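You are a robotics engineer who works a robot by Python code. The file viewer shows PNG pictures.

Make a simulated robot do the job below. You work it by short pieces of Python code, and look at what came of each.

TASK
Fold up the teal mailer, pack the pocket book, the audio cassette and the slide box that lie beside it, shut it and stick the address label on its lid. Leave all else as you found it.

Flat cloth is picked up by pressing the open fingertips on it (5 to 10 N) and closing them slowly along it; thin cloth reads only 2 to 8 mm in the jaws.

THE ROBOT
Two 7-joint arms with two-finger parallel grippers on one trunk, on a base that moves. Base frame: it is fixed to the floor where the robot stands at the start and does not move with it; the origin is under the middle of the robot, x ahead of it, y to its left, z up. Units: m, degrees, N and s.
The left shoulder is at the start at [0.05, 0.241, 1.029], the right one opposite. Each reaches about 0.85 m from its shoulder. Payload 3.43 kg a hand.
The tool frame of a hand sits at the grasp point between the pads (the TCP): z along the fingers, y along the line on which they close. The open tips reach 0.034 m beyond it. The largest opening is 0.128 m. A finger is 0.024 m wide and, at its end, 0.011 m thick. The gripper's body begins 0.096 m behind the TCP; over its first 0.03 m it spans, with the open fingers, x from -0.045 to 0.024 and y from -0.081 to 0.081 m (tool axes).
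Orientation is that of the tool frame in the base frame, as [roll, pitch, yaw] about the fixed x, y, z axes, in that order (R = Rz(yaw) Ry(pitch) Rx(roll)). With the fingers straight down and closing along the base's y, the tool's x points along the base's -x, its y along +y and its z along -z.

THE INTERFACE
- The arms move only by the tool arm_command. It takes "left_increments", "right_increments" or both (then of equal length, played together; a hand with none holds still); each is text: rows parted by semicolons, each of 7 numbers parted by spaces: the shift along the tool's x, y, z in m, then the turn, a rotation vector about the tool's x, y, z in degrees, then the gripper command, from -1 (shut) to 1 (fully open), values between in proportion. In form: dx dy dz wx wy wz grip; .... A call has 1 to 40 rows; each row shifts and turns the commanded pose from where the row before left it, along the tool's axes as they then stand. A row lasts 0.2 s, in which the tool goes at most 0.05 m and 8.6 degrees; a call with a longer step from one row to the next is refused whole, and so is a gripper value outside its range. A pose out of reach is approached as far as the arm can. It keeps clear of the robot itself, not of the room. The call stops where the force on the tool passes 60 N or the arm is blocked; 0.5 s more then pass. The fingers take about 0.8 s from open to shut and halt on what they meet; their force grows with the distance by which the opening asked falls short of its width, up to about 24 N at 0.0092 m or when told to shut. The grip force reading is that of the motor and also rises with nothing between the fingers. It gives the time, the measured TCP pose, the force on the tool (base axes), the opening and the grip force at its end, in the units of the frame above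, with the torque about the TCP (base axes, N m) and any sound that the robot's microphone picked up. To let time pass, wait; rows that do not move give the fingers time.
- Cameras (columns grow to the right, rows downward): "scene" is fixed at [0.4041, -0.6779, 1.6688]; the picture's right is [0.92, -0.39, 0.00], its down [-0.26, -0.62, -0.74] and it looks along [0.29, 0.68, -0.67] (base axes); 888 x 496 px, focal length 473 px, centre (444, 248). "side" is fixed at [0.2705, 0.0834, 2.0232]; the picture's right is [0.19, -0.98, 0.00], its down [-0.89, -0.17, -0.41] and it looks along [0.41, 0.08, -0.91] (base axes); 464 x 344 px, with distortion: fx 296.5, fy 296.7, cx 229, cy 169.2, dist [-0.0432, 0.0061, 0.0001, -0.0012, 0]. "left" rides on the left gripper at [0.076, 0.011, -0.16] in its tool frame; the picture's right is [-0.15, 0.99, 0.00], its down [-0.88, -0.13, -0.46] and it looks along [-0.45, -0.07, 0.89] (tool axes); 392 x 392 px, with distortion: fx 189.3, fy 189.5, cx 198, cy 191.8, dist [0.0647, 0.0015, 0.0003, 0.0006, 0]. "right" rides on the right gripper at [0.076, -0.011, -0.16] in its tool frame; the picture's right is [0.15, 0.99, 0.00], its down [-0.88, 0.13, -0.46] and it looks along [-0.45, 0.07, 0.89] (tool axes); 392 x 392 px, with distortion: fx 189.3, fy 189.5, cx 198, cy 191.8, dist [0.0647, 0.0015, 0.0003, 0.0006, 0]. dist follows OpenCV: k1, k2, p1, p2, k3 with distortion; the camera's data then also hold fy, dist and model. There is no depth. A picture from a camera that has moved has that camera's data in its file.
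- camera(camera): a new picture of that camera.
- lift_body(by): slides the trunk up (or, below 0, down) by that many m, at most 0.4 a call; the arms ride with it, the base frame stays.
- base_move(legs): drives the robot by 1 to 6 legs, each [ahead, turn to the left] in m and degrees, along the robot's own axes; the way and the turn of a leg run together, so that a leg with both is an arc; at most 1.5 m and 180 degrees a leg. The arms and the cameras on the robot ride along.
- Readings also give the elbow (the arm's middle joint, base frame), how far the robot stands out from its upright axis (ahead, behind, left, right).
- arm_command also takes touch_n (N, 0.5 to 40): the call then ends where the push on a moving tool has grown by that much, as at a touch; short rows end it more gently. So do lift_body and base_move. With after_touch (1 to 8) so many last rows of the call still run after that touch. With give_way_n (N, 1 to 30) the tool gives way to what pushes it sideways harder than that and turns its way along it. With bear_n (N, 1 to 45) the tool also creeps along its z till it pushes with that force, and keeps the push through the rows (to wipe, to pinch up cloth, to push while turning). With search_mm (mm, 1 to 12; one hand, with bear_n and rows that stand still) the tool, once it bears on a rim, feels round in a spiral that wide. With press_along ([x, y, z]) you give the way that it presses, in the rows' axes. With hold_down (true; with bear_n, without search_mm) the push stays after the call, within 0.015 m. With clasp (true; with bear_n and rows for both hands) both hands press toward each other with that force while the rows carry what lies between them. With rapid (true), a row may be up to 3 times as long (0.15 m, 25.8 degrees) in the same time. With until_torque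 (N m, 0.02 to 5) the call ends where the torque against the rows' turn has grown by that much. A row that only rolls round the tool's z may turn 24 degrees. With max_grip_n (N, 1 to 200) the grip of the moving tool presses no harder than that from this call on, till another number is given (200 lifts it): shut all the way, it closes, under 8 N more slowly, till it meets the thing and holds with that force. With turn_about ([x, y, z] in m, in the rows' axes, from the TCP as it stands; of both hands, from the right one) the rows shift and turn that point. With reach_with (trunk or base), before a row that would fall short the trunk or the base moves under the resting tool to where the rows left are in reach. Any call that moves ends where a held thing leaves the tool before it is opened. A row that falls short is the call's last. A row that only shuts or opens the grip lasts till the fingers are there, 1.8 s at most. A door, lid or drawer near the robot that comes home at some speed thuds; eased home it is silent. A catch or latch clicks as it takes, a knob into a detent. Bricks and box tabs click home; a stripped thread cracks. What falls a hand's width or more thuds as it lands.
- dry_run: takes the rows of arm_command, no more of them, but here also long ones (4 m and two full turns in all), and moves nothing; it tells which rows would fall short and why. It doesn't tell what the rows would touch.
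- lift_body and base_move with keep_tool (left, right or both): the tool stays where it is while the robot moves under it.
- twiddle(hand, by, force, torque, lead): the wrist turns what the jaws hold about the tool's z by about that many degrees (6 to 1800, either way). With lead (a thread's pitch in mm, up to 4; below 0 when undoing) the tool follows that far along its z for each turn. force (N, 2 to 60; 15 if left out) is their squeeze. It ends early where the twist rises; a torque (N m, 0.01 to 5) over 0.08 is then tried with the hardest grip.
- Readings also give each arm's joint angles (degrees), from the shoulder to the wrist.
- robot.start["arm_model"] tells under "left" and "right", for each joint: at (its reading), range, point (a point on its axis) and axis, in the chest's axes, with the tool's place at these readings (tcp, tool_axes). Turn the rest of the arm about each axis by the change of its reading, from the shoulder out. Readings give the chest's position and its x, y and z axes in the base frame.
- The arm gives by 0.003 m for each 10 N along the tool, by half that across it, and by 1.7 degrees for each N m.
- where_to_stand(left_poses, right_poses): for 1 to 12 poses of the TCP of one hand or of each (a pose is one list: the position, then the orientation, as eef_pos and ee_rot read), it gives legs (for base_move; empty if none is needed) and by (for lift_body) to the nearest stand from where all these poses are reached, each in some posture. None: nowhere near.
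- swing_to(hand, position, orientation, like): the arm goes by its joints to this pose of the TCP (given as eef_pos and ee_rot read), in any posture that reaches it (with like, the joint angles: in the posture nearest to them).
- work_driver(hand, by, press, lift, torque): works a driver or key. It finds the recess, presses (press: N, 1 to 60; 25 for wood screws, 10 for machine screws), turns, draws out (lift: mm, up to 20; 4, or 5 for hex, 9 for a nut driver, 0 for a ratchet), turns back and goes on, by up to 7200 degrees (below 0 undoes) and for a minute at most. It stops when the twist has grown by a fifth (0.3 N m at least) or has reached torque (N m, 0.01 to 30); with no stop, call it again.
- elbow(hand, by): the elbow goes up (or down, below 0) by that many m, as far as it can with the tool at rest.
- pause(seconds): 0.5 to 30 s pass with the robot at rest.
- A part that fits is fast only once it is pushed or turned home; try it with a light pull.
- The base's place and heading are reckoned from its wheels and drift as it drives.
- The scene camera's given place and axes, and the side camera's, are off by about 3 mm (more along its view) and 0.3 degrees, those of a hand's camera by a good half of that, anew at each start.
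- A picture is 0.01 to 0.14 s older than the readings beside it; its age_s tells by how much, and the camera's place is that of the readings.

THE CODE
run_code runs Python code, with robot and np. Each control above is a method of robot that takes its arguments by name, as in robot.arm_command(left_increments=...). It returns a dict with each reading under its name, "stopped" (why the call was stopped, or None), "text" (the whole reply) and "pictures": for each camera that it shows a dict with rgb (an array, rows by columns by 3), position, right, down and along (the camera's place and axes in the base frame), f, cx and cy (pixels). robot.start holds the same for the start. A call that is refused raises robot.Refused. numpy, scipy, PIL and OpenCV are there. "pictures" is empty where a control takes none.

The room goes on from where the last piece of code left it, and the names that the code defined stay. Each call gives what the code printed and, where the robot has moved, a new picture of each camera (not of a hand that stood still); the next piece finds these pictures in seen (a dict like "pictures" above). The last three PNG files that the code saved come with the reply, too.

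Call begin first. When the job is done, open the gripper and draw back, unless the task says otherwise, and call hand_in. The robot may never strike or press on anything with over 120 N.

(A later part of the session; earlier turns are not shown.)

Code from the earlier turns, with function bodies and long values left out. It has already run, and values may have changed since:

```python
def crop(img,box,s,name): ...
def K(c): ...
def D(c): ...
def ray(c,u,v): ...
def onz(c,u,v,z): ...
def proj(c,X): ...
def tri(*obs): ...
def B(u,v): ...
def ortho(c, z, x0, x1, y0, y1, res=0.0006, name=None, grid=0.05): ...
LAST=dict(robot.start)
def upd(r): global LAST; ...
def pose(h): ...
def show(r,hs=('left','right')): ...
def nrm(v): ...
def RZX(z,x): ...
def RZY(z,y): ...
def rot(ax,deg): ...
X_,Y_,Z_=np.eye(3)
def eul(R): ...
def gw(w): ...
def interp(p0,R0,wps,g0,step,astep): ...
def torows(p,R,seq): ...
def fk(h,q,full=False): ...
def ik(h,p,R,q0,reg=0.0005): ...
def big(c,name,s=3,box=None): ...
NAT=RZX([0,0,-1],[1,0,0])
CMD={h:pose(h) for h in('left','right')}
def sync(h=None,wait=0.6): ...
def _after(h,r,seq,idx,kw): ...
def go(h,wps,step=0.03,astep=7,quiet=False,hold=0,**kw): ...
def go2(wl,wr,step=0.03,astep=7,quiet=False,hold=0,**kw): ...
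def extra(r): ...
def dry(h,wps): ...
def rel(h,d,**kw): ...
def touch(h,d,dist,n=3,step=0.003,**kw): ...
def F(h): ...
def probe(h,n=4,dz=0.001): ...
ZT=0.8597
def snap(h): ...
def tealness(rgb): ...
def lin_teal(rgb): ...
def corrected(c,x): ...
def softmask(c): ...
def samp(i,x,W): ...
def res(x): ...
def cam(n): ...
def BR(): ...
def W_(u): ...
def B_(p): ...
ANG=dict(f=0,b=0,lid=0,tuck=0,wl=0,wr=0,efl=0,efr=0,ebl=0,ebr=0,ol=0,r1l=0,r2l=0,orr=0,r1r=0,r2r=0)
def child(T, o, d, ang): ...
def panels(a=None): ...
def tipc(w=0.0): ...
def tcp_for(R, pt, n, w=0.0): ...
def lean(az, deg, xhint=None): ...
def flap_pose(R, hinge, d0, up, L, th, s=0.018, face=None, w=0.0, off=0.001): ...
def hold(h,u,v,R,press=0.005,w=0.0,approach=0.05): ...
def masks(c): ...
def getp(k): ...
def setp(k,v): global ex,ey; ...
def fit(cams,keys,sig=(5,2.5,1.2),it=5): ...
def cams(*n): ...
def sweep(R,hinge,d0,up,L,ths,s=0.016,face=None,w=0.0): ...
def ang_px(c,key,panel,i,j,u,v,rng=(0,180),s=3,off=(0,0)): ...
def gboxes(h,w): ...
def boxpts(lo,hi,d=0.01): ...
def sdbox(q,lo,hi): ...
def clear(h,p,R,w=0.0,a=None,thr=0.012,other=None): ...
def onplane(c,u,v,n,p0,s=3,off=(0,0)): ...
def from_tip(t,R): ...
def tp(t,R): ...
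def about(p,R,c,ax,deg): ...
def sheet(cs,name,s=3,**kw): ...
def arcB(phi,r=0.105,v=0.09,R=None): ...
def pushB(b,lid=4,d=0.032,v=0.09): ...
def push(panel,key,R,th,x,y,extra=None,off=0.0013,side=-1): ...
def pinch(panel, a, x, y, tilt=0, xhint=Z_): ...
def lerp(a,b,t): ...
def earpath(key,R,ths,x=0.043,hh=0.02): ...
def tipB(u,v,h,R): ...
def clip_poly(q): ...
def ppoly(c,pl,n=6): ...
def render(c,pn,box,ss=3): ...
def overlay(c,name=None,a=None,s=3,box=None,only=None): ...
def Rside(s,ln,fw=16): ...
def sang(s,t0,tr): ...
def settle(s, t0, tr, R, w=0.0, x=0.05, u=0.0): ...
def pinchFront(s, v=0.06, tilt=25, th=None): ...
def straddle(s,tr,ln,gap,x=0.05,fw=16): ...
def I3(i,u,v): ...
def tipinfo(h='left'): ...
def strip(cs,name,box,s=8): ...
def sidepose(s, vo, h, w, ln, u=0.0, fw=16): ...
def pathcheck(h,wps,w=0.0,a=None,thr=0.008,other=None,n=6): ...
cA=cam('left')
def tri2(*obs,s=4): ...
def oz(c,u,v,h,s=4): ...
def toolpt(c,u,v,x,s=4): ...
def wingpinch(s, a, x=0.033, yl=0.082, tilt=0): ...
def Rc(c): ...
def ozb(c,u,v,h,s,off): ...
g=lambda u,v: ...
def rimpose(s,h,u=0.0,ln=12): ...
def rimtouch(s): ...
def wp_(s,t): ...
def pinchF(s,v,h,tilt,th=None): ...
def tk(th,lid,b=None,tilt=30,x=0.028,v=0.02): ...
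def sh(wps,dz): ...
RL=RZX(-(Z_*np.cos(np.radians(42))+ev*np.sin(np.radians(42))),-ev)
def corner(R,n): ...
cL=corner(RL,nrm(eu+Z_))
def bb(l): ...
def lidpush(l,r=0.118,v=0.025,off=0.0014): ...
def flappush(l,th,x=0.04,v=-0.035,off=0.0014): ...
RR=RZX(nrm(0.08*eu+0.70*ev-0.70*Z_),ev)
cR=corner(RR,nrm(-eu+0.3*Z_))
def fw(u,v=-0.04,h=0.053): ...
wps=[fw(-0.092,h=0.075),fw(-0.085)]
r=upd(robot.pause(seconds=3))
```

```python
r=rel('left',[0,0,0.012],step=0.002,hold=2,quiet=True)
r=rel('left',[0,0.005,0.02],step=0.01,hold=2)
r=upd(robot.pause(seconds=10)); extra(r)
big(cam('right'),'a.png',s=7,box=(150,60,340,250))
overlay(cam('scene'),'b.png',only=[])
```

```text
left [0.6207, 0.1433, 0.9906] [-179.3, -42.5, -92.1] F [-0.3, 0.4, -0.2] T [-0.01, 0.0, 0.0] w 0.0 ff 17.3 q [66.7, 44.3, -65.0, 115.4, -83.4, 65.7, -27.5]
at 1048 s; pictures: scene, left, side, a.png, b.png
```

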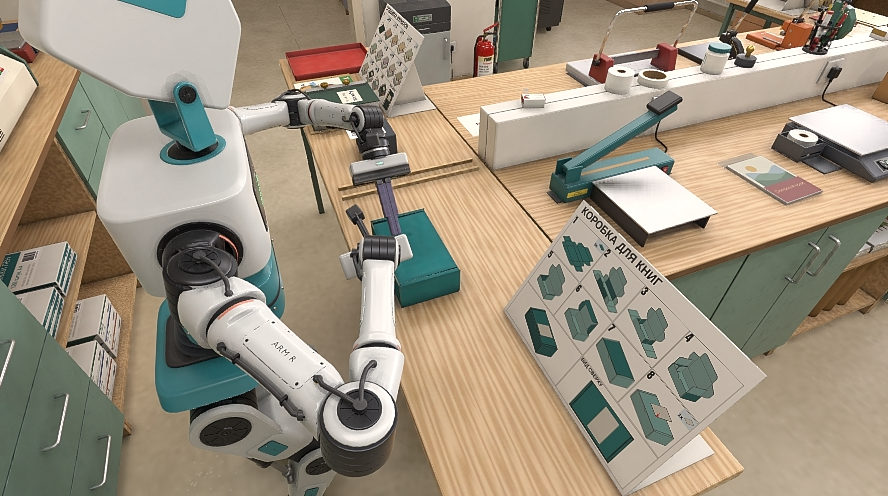

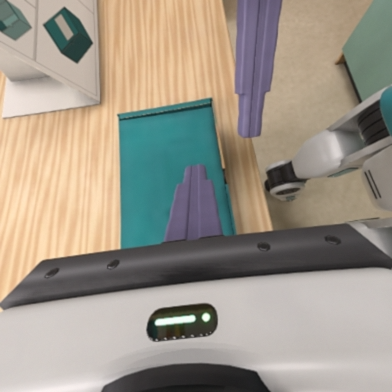

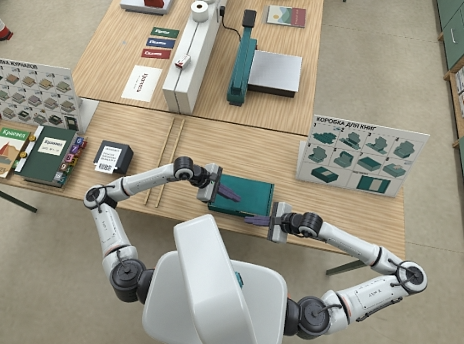

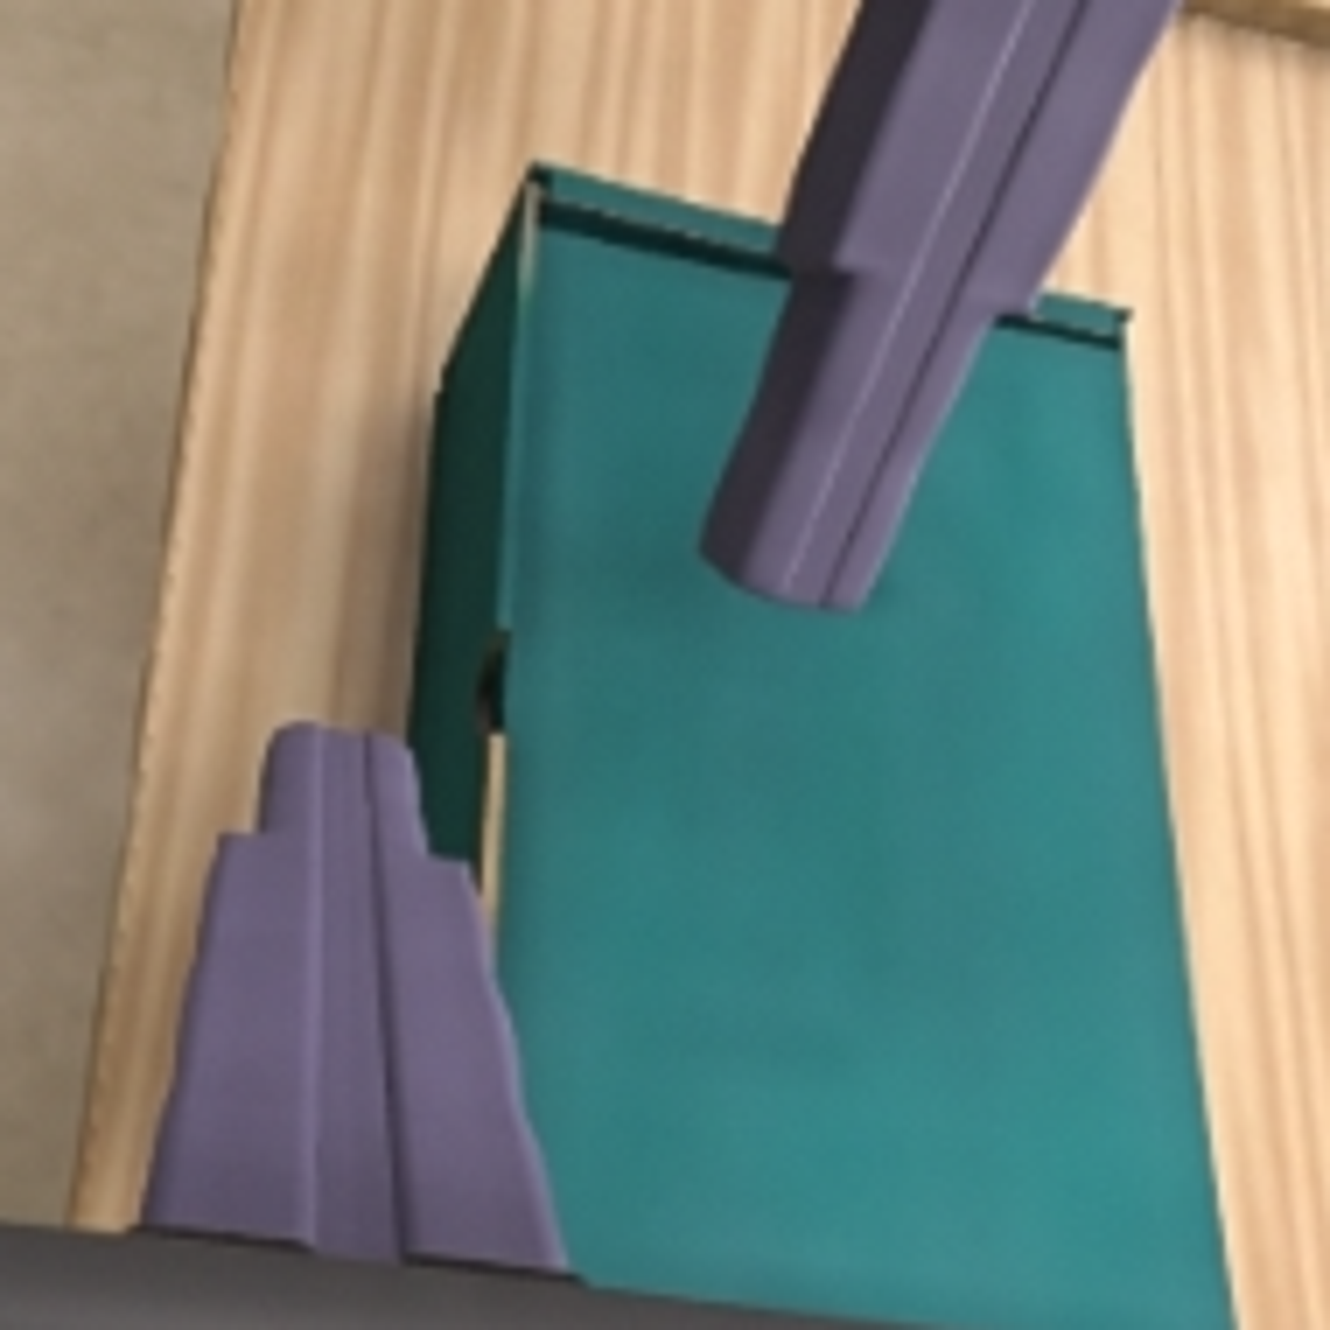

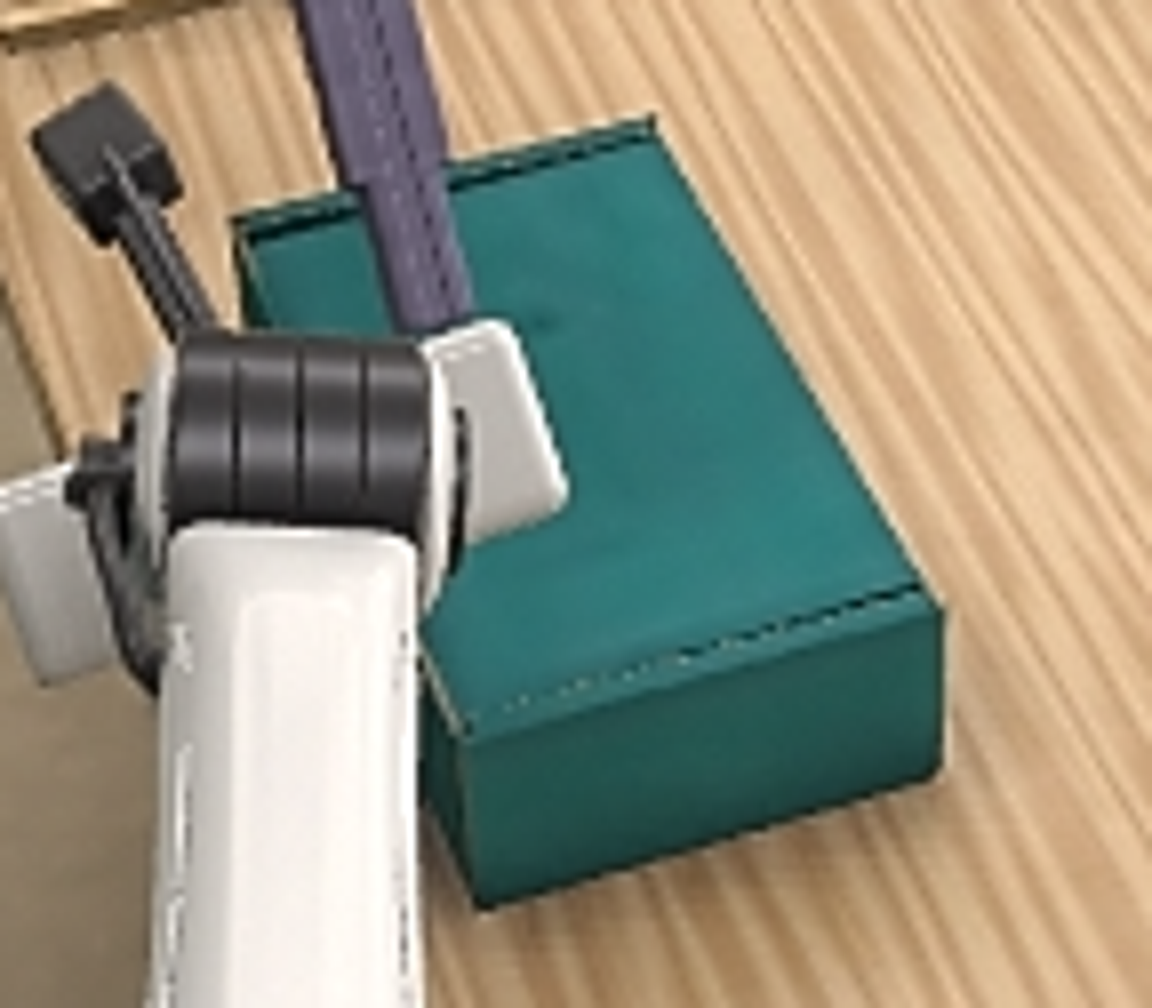

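```python
ANG.update(lid=91,f=90,tuck=96)
sync(wait=0.5)
print(NAT)
wr=[(CMD['right'][0]+np.array([0,-0.06,0.06]),RR)]
dry('right',wr)
wl=[(CMD['left'][0]+np.array([0,0.04,0.06]),RL),(np.array([0.62,0.42,1.07]),rot(Z_,-45)@NAT,1),(np.array([0.65,0.65,1.03]),NAT,1)]
dry('left',wl)
```

```text
[[ 1.  0.  0.]
 [ 0. -1.  0.]
 [ 0.  0. -1.]]
DRY right 1 every row is in reach
DRY left 7 every row is in reach
at 1049 s; pictures: scene, side
```

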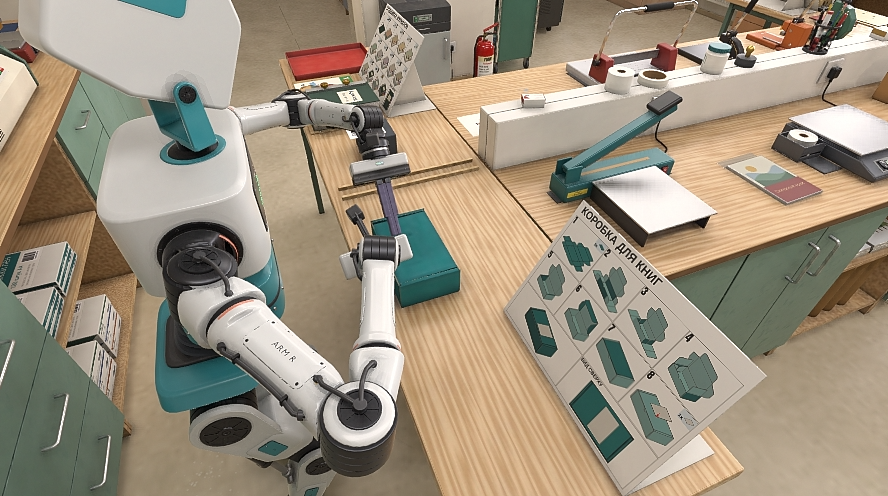

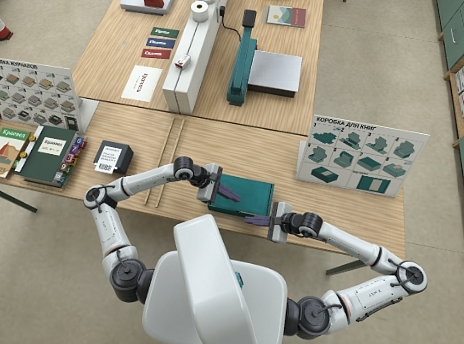

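```python
go('right',wr,step=0.02,hold=1)
go('left',wl,step=0.03,hold=3)
cL1=cam('left'); big(cL1,'a.png',s=4,box=(0,0,392,260))
big(cam('side'),'b.png',s=9,box=(40,80,180,200))
```

```text
right [0.5488, -0.0107, 1.0368] [171.0, -44.3, 94.6] F [0.7, 0.5, -0.3] T [0.01, 0.02, 0.0] w 0.0001 ff 19.1 q [82.3, 77.2, -76.1, 136.8, -67.3, 54.4, -36.8]
left [0.6509, 0.6486, 1.0308] [180.0, 0.2, -0.1] F [-0.2, -0.7, -0.1] T [-0.02, 0.02, -0.01] w 0.128 ff 0.0 q [88.6, 76.5, -73.5, 81.8, -92.5, 105.0, 4.9]
at 1055 s; pictures: scene, right, left, side, a.png, b.png
```

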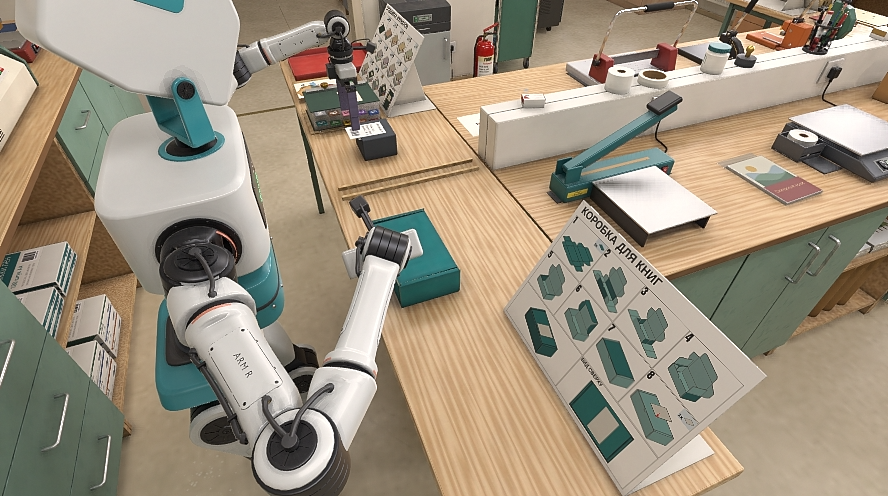

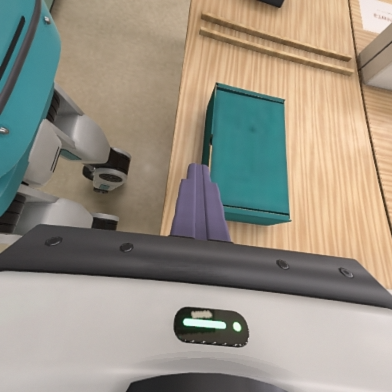

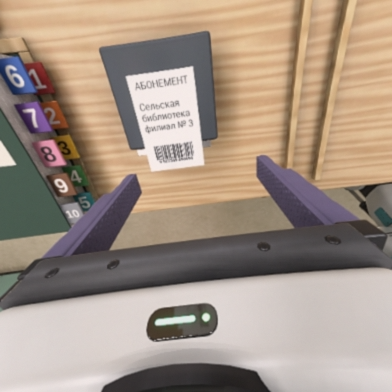

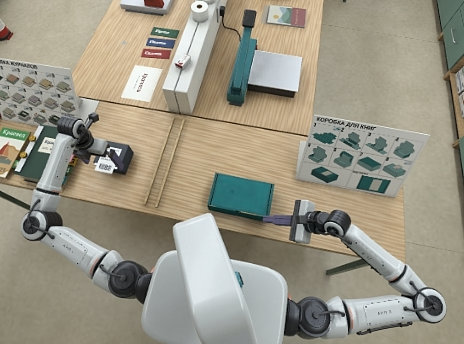

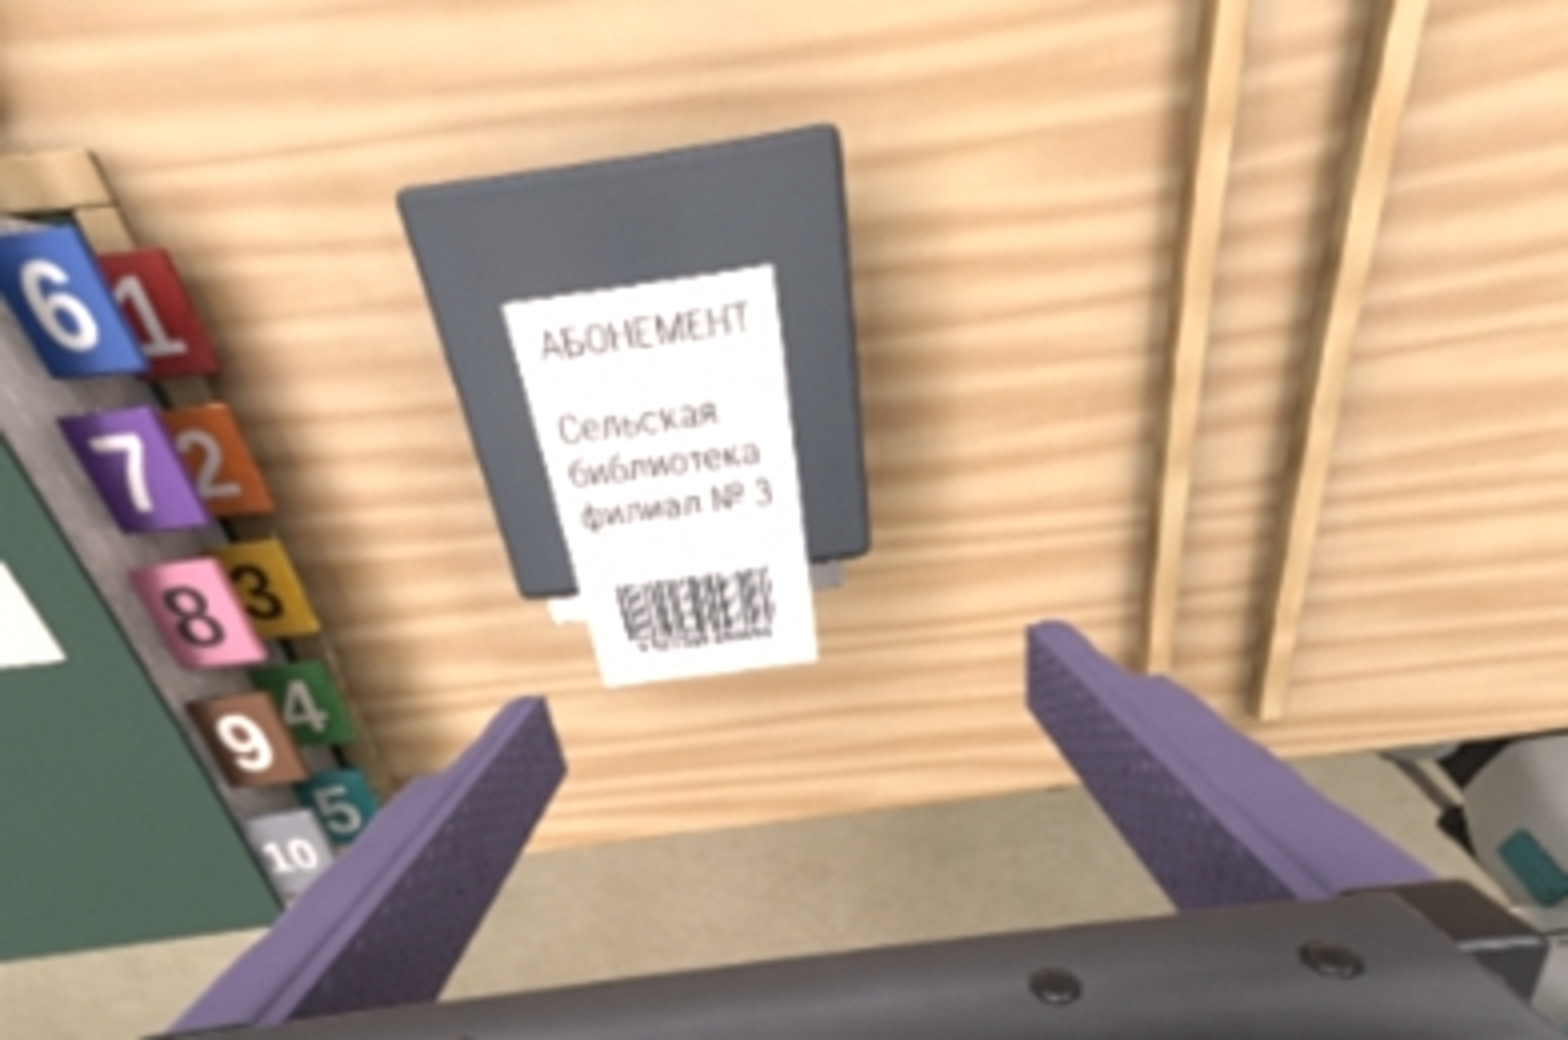

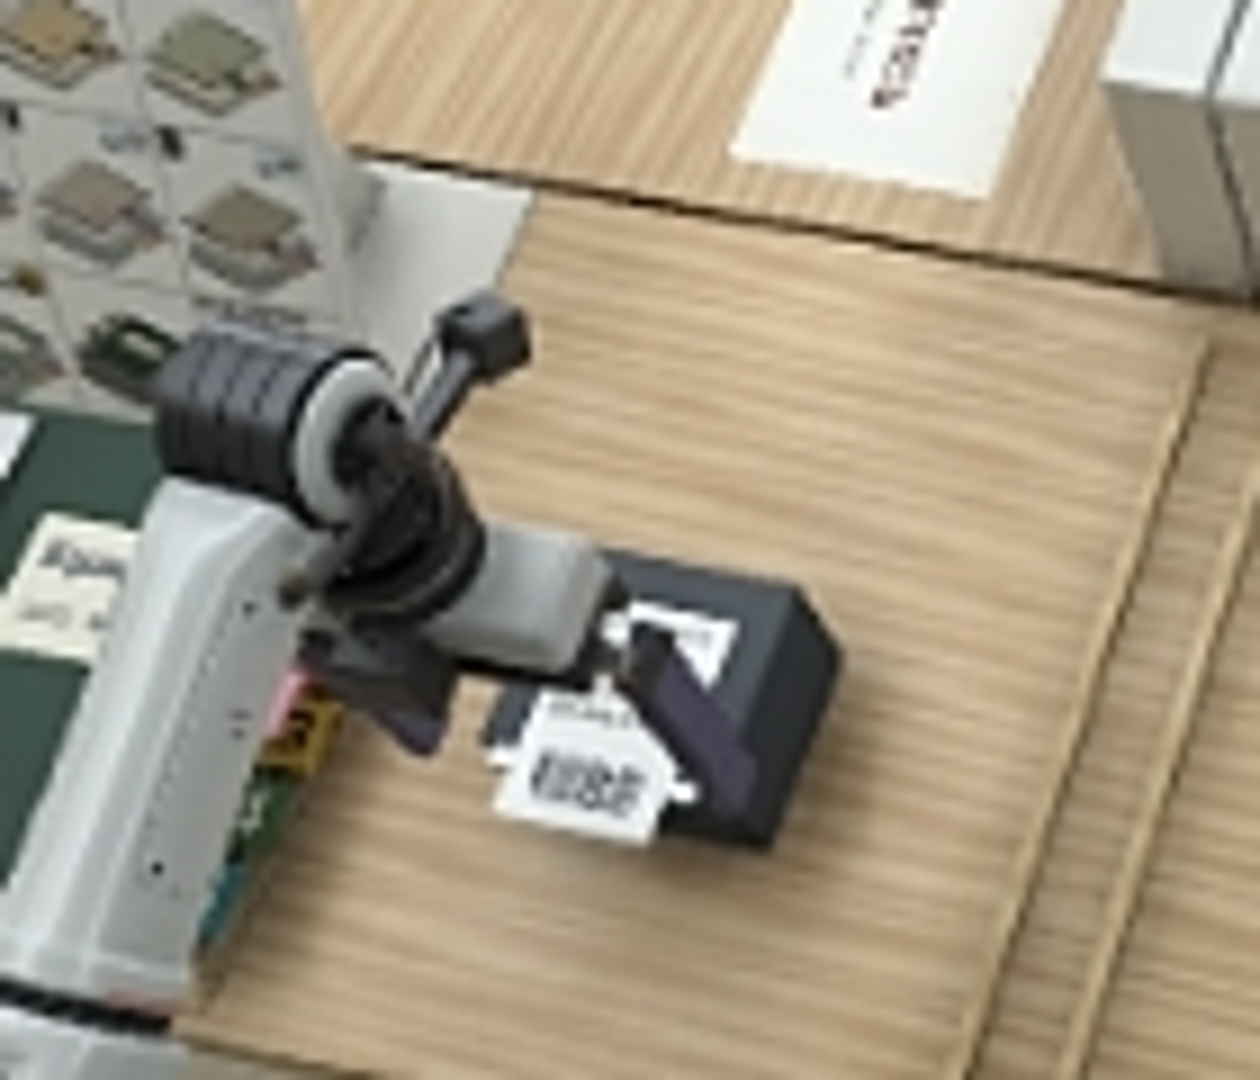

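```python
R2=RZX(nrm([0.62,0.35,-0.55]),[0.3,0.2,1])
w=[(np.array([0.59,0.60,1.01]),R2,1)]
dry('left',w)
go('left',w,step=0.02,hold=3)
cL2=cam('left'); big(cL2,'a.png',s=4,box=(0,0,392,260))
```

```text
DRY left 3 left hand would fall short: row 3 (row 3: joint 4 at its end (1 is at the shoulder); short by 0.003 m and 2.0 degrees; the last pose is in reach with the trunk moved by -0.1 m; with reach_with the robot looks for a place from which the rows are in reach)
left [0.5941, 0.6006, 1.0121] [178.9, -50.7, 30.3] F [-0.1, -0.6, 0.3] T [-0.04, -0.01, -0.03] w 0.128 ff 0.0 q [84.7, 112.5, -93.2, 143.8, -144.2, 63.2, 76.4]
  > left hand out of reach, approached as far as the arm can: row 9 (row 9: joint 4 at its end (1 is at the shoulder); short by 0.003 m and 2.0 degrees)
at 1057 s; pictures: scene, left, side, a.png
```

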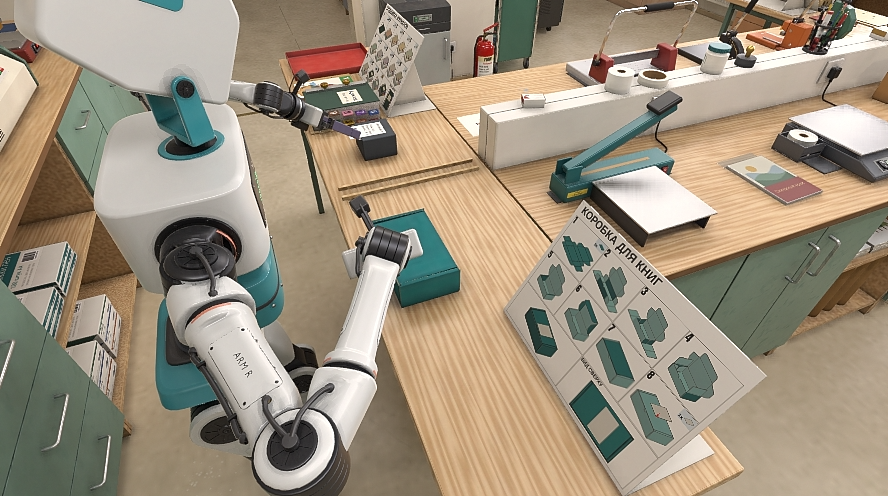

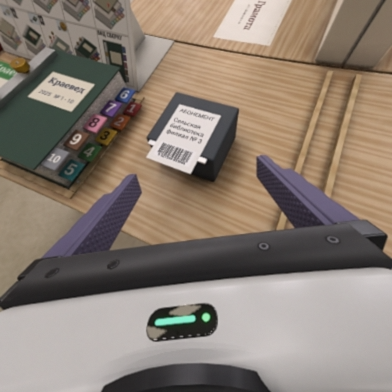

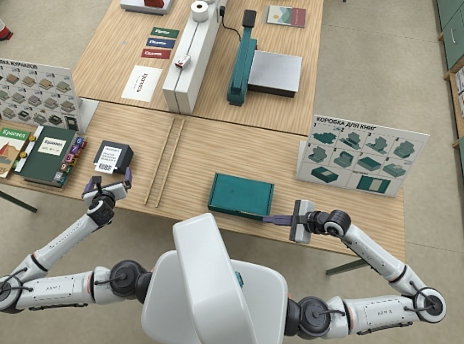

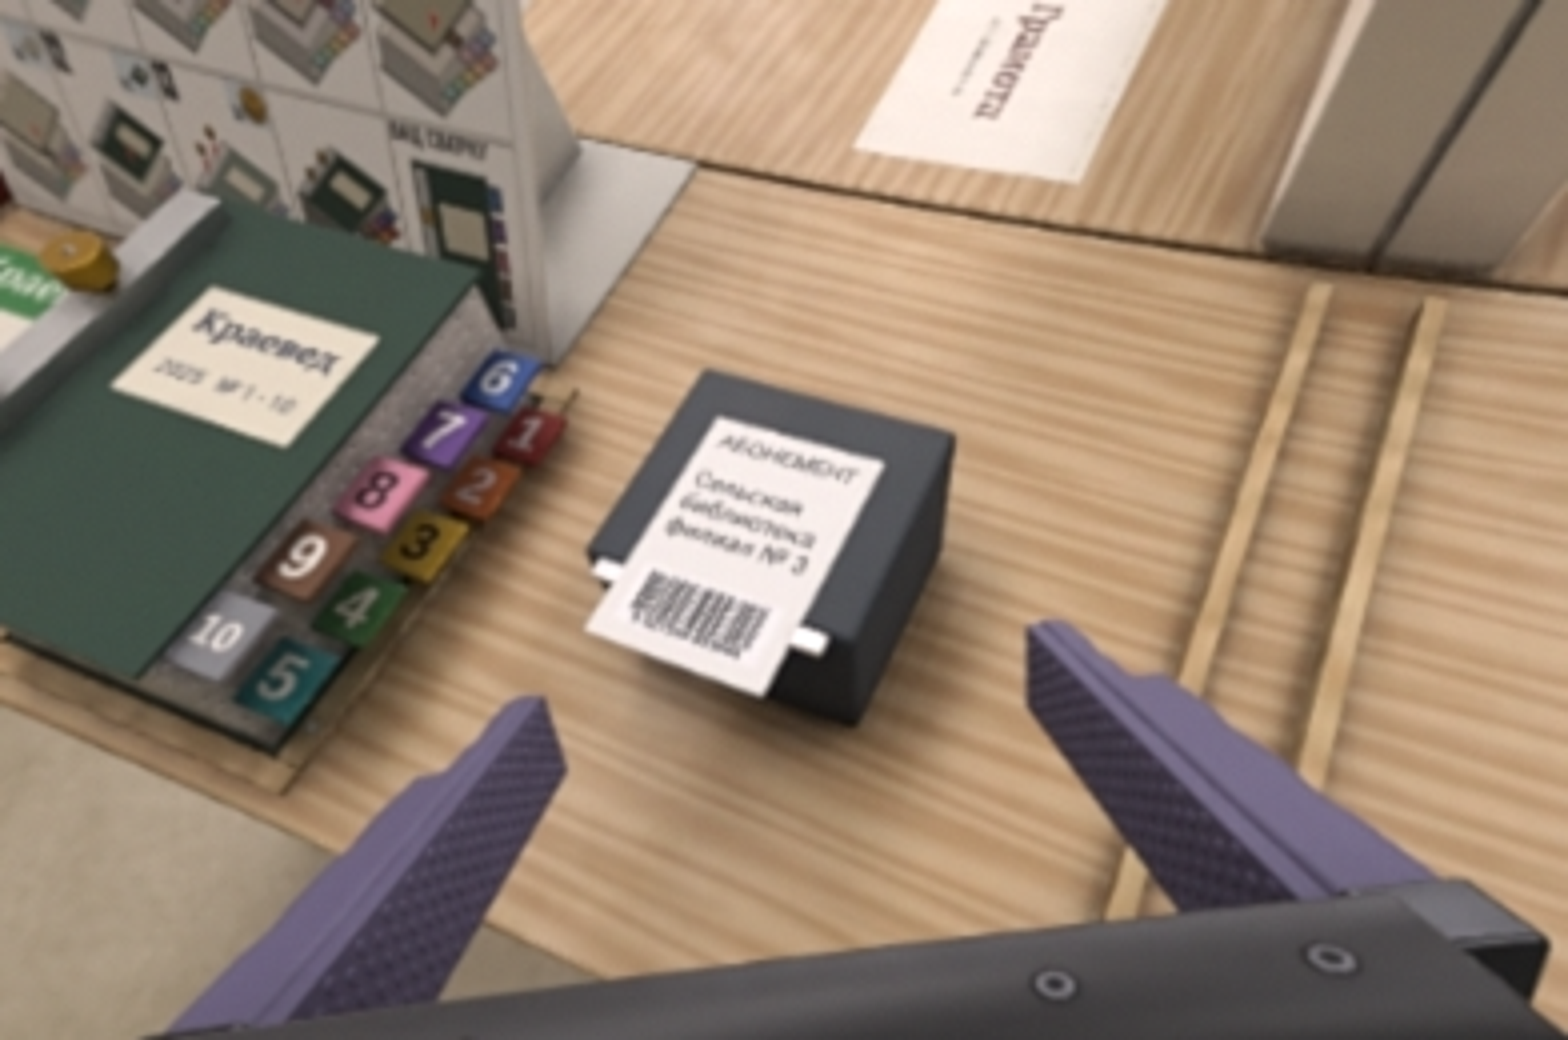

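```python
pts={'FL':((502,305),(717,417)),'FR':((773,264),(885,462)),'NR':((817,659),(765,696)),'NL':((607,686),(586,628)),
'barR':((842,585),(821,653)),'barL':((553,622),(595,573)),'dFL':((399,191),(705,370)),'dFR':((836,125),(955,435))}
LB={}
for k,(a,b) in pts.items():
    LB[k]=tri2((cL1,*a),(cL2,*b)); print(k,LB[k])
print(tri2((cL1,817,659),(cL2,765,696),(cA,310,693)),tri2((cL1,773,264),(cL2,885,462),(cA,107,216)))
for a,b in(('FL','FR'),('NL','NR'),('FL','NL'),('FR','NR')): 
    d=LB[a][:3]-LB[b][:3]; print(a,b,np.linalg.norm(d),np.degrees(np.arctan2(d[1],d[0])))
sync(wait=0.5)
print(LAST['text'])
```

```text
FL [0.7552 0.7117 0.0773 0.0005]
FR [0.754  0.6354 0.0781 0.0002]
NR [0.6414 0.6376 0.076  0.0008]
NL [0.6426 0.7127 0.0777 0.0001]
barR [0.6653 0.626  0.0752 0.0007]
barL [0.6673 0.7247 0.0754 0.0008]
dFL [0.7825 0.7315 0.073  0.0011]
dFR [0.7798 0.615  0.0738 0.0004]
[0.6414 0.6377 0.0766 0.0011] [0.7542 0.6353 0.0776 0.0004]
FL FR 0.07631362918902498 89.09896110887492
NL NR 0.07512882269808312 89.08456611400216
FL NL 0.11260515085909706 -0.5088301353361958
FR NR 0.11264106711142259 -1.1193133129181638
time: 0.0
left_eef_pos: [0.2054, 0.3113, 1.165]
left_ee_rot: [-179.9, 0.1, -179.9]
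left_force: [-0.2, -0.1, 0.2]
left_torque: [0.02, 0.02, 0.0]
left_gripper_width: 0.128
left_finger_force: 0.1
left_joint angles: [23.0, 139.2, 24.5, 103.4, -25.2, 115.2, -149.6]
left_elbow: [-0.0269, 0.4354, 1.2567]
right_eef_pos: [0.305, 0.0017, 1.1529]
right_ee_rot: [180.0, 0.0, 180.0]
right_force: [0.5, 0.1, 0.0]
right_torque: [0.01, 0.05, 0.02]
right_gripper_width: 0.1282
right_finger_force: 0.0
right_joint angles: [134.4, 7.2, -75.0, 76.4, -47.5, 115.2, -94.8]
right_elbow: [0.2686, -0.26, 1.2476]
trunk travel left (down, up): [-0.2, 0.201]
robot x, y, heading: [-0.0004, 0.0014, -0.0]
stands out: [0.35, 0.28, 0.511, 0.327]
chest position: [-0.0001, 0.0009, 1.0293]
chest axes: [[1.0, 0.0, 0.0], [0.0, 1.0, 0.0], [0.0, 0.0, 1.0]]
at 1058 s; pictures: scene, side
```

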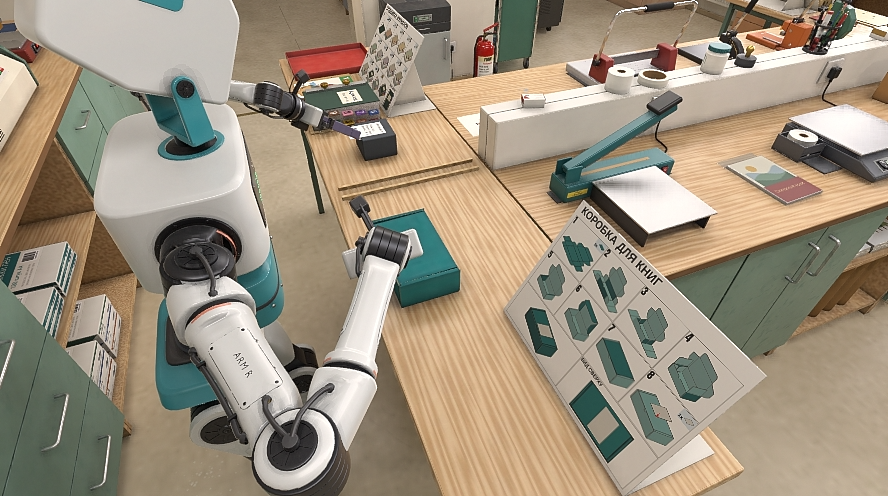

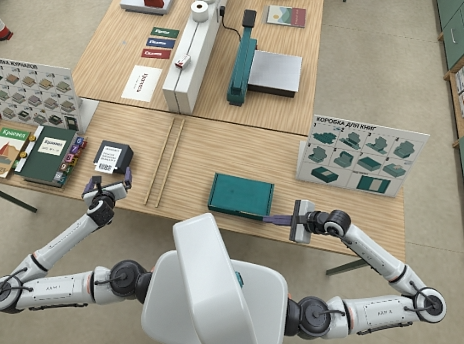

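```python
r=upd(robot.base_move(legs=[[-0.13,0]])); print(r['text'])
sync(wait=0.5)
def RP(tilt,yaw=-0.85):
    z=rot(Z_,yaw)@np.array([np.cos(np.radians(tilt)),0,-np.sin(np.radians(tilt))]); x=rot(Z_,yaw)@np.array([0,-1,0.])
    return np.column_stack([x,np.cross(z,x),z])
Rg=RP(6)
ne=np.array([0.642,0.6752,ZT+0.077])
def gp(depth,dz=0,R=Rg): 
    tip=ne+rot(Z_,-0.85)@np.array([depth,0,dz]); return tip-R[:,2]*0.034
w=[(np.array([0.53,0.66,1.03]),RZX(nrm([0.75,0,-0.66]),[0.3,-0.7,0.3])),(gp(-0.06,0.02),RP(12)),(gp(-0.03),Rg),(gp(0.014),Rg),(gp(0.0,0.05),Rg),(np.array([0.57,0.40,1.0]),RP(10)),(np.array([0.583,0.114,0.99]),RP(12,-1.7)),(np.array([0.583,0.114,0.95]),RP(12,-1.7))]
dry('left',w)
```

```text
time: 1059.3
left_eef_pos: [0.4672, 0.6013, 1.0115]
left_ee_rot: [178.8, -50.6, 30.4]
left_force: [0.1, -0.1, 0.1]
left_torque: [-0.02, -0.02, 0.0]
left_gripper_width: 0.128
left_finger_force: 0.1
left_joint angles: [84.7, 112.4, -93.1, 143.6, -144.1, 63.2, 76.2]
left_elbow: [0.0432, 0.6524, 1.1941]
right_eef_pos: [0.424, -0.0089, 1.0361]
right_ee_rot: [171.0, -44.3, 94.7]
right_force: [0.6, 0.0, 0.6]
right_torque: [-0.03, 0.02, 0.02]
right_gripper_width: 0.0001
right_finger_force: 18.2
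right_joint angles: [78.5, 77.1, -74.2, 136.9, -68.9, 53.9, -37.1]
right_elbow: [0.2297, -0.4231, 1.177]
trunk travel left (down, up): [-0.359, 0.042]
robot x, y, heading: [0.0891, 0.1171, 0.0]
stands out: [0.441, 0.28, 0.597, 0.602]
chest position: [0.0925, 0.1156, 1.1887]
chest axes: [[1.0, 0.0001, 0.0003], [-0.0001, 1.0, 0.0], [-0.0003, 0.0, 1.0]]
DRY left 16 every row is in reach
at 1060 s; pictures: scene, right, left, side
```

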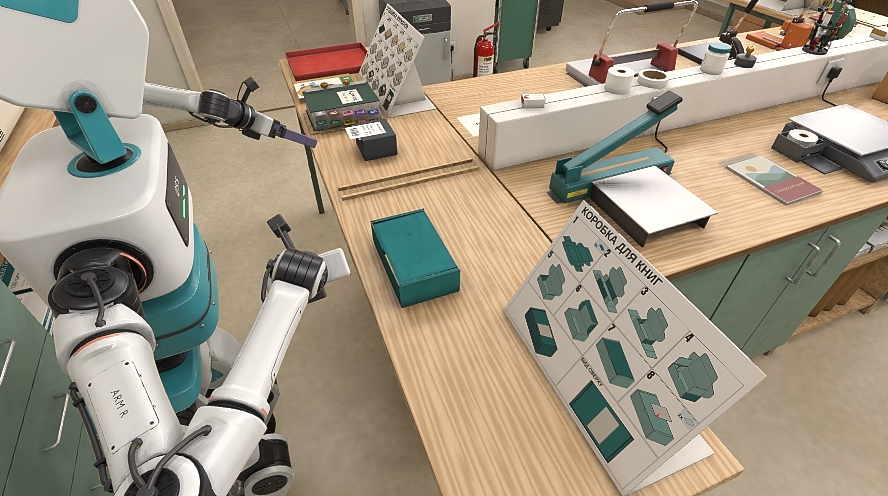

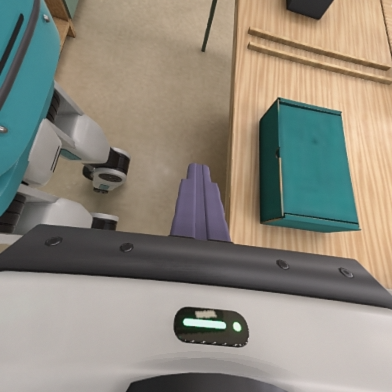

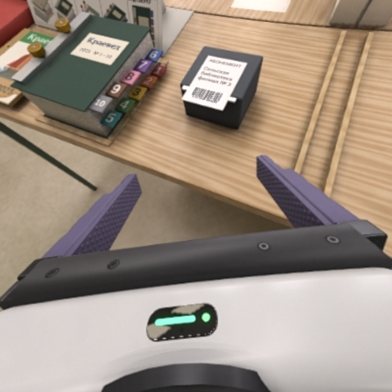

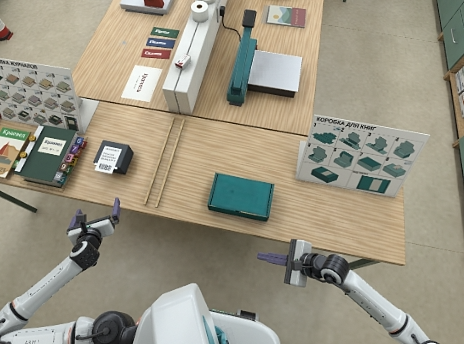

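```python
RQ=RZX(nrm([0.2,0.5,-0.84]),[0.15,0.8,0.5])
wr=[(np.array([0.55,-0.02,1.06]),RR),(np.array([0.665,0.04,1.04]),RQ)]
dry('right',wr)
go('right',wr,step=0.03,hold=3)
cR1=cam('right'); big(cR1,'a.png',s=4,box=(0,0,392,260))
g=gw(0.03)
go('left',[(w[0][0],w[0][1],g),(gp(-0.07,0.03),RP(14),g)],step=0.025,hold=3)
cL3=cam('left'); big(cL3,'b.png',s=4,box=(0,0,392,260))
```

```text
DRY right 4 every row is in reach
right [0.6631, 0.0403, 1.0384] [174.1, -32.1, 79.3] F [-0.1, 0.6, 0.8] T [-0.04, 0.03, 0.01] w 0.0001 ff 18.7 q [89.7, 35.5, -79.8, 84.5, -80.2, 69.2, -29.9]
left [0.5377, 0.6774, 0.9716] [-104.0, 0.0, -90.7] F [-0.4, 0.0, -0.7] T [0.01, 0.01, 0.02] w 0.0302 ff 0.0 q [105.8, 115.7, -127.8, 107.5, -138.1, -7.2, -57.4]
at 1067 s; pictures: scene, right, left, side, a.png, b.png
```

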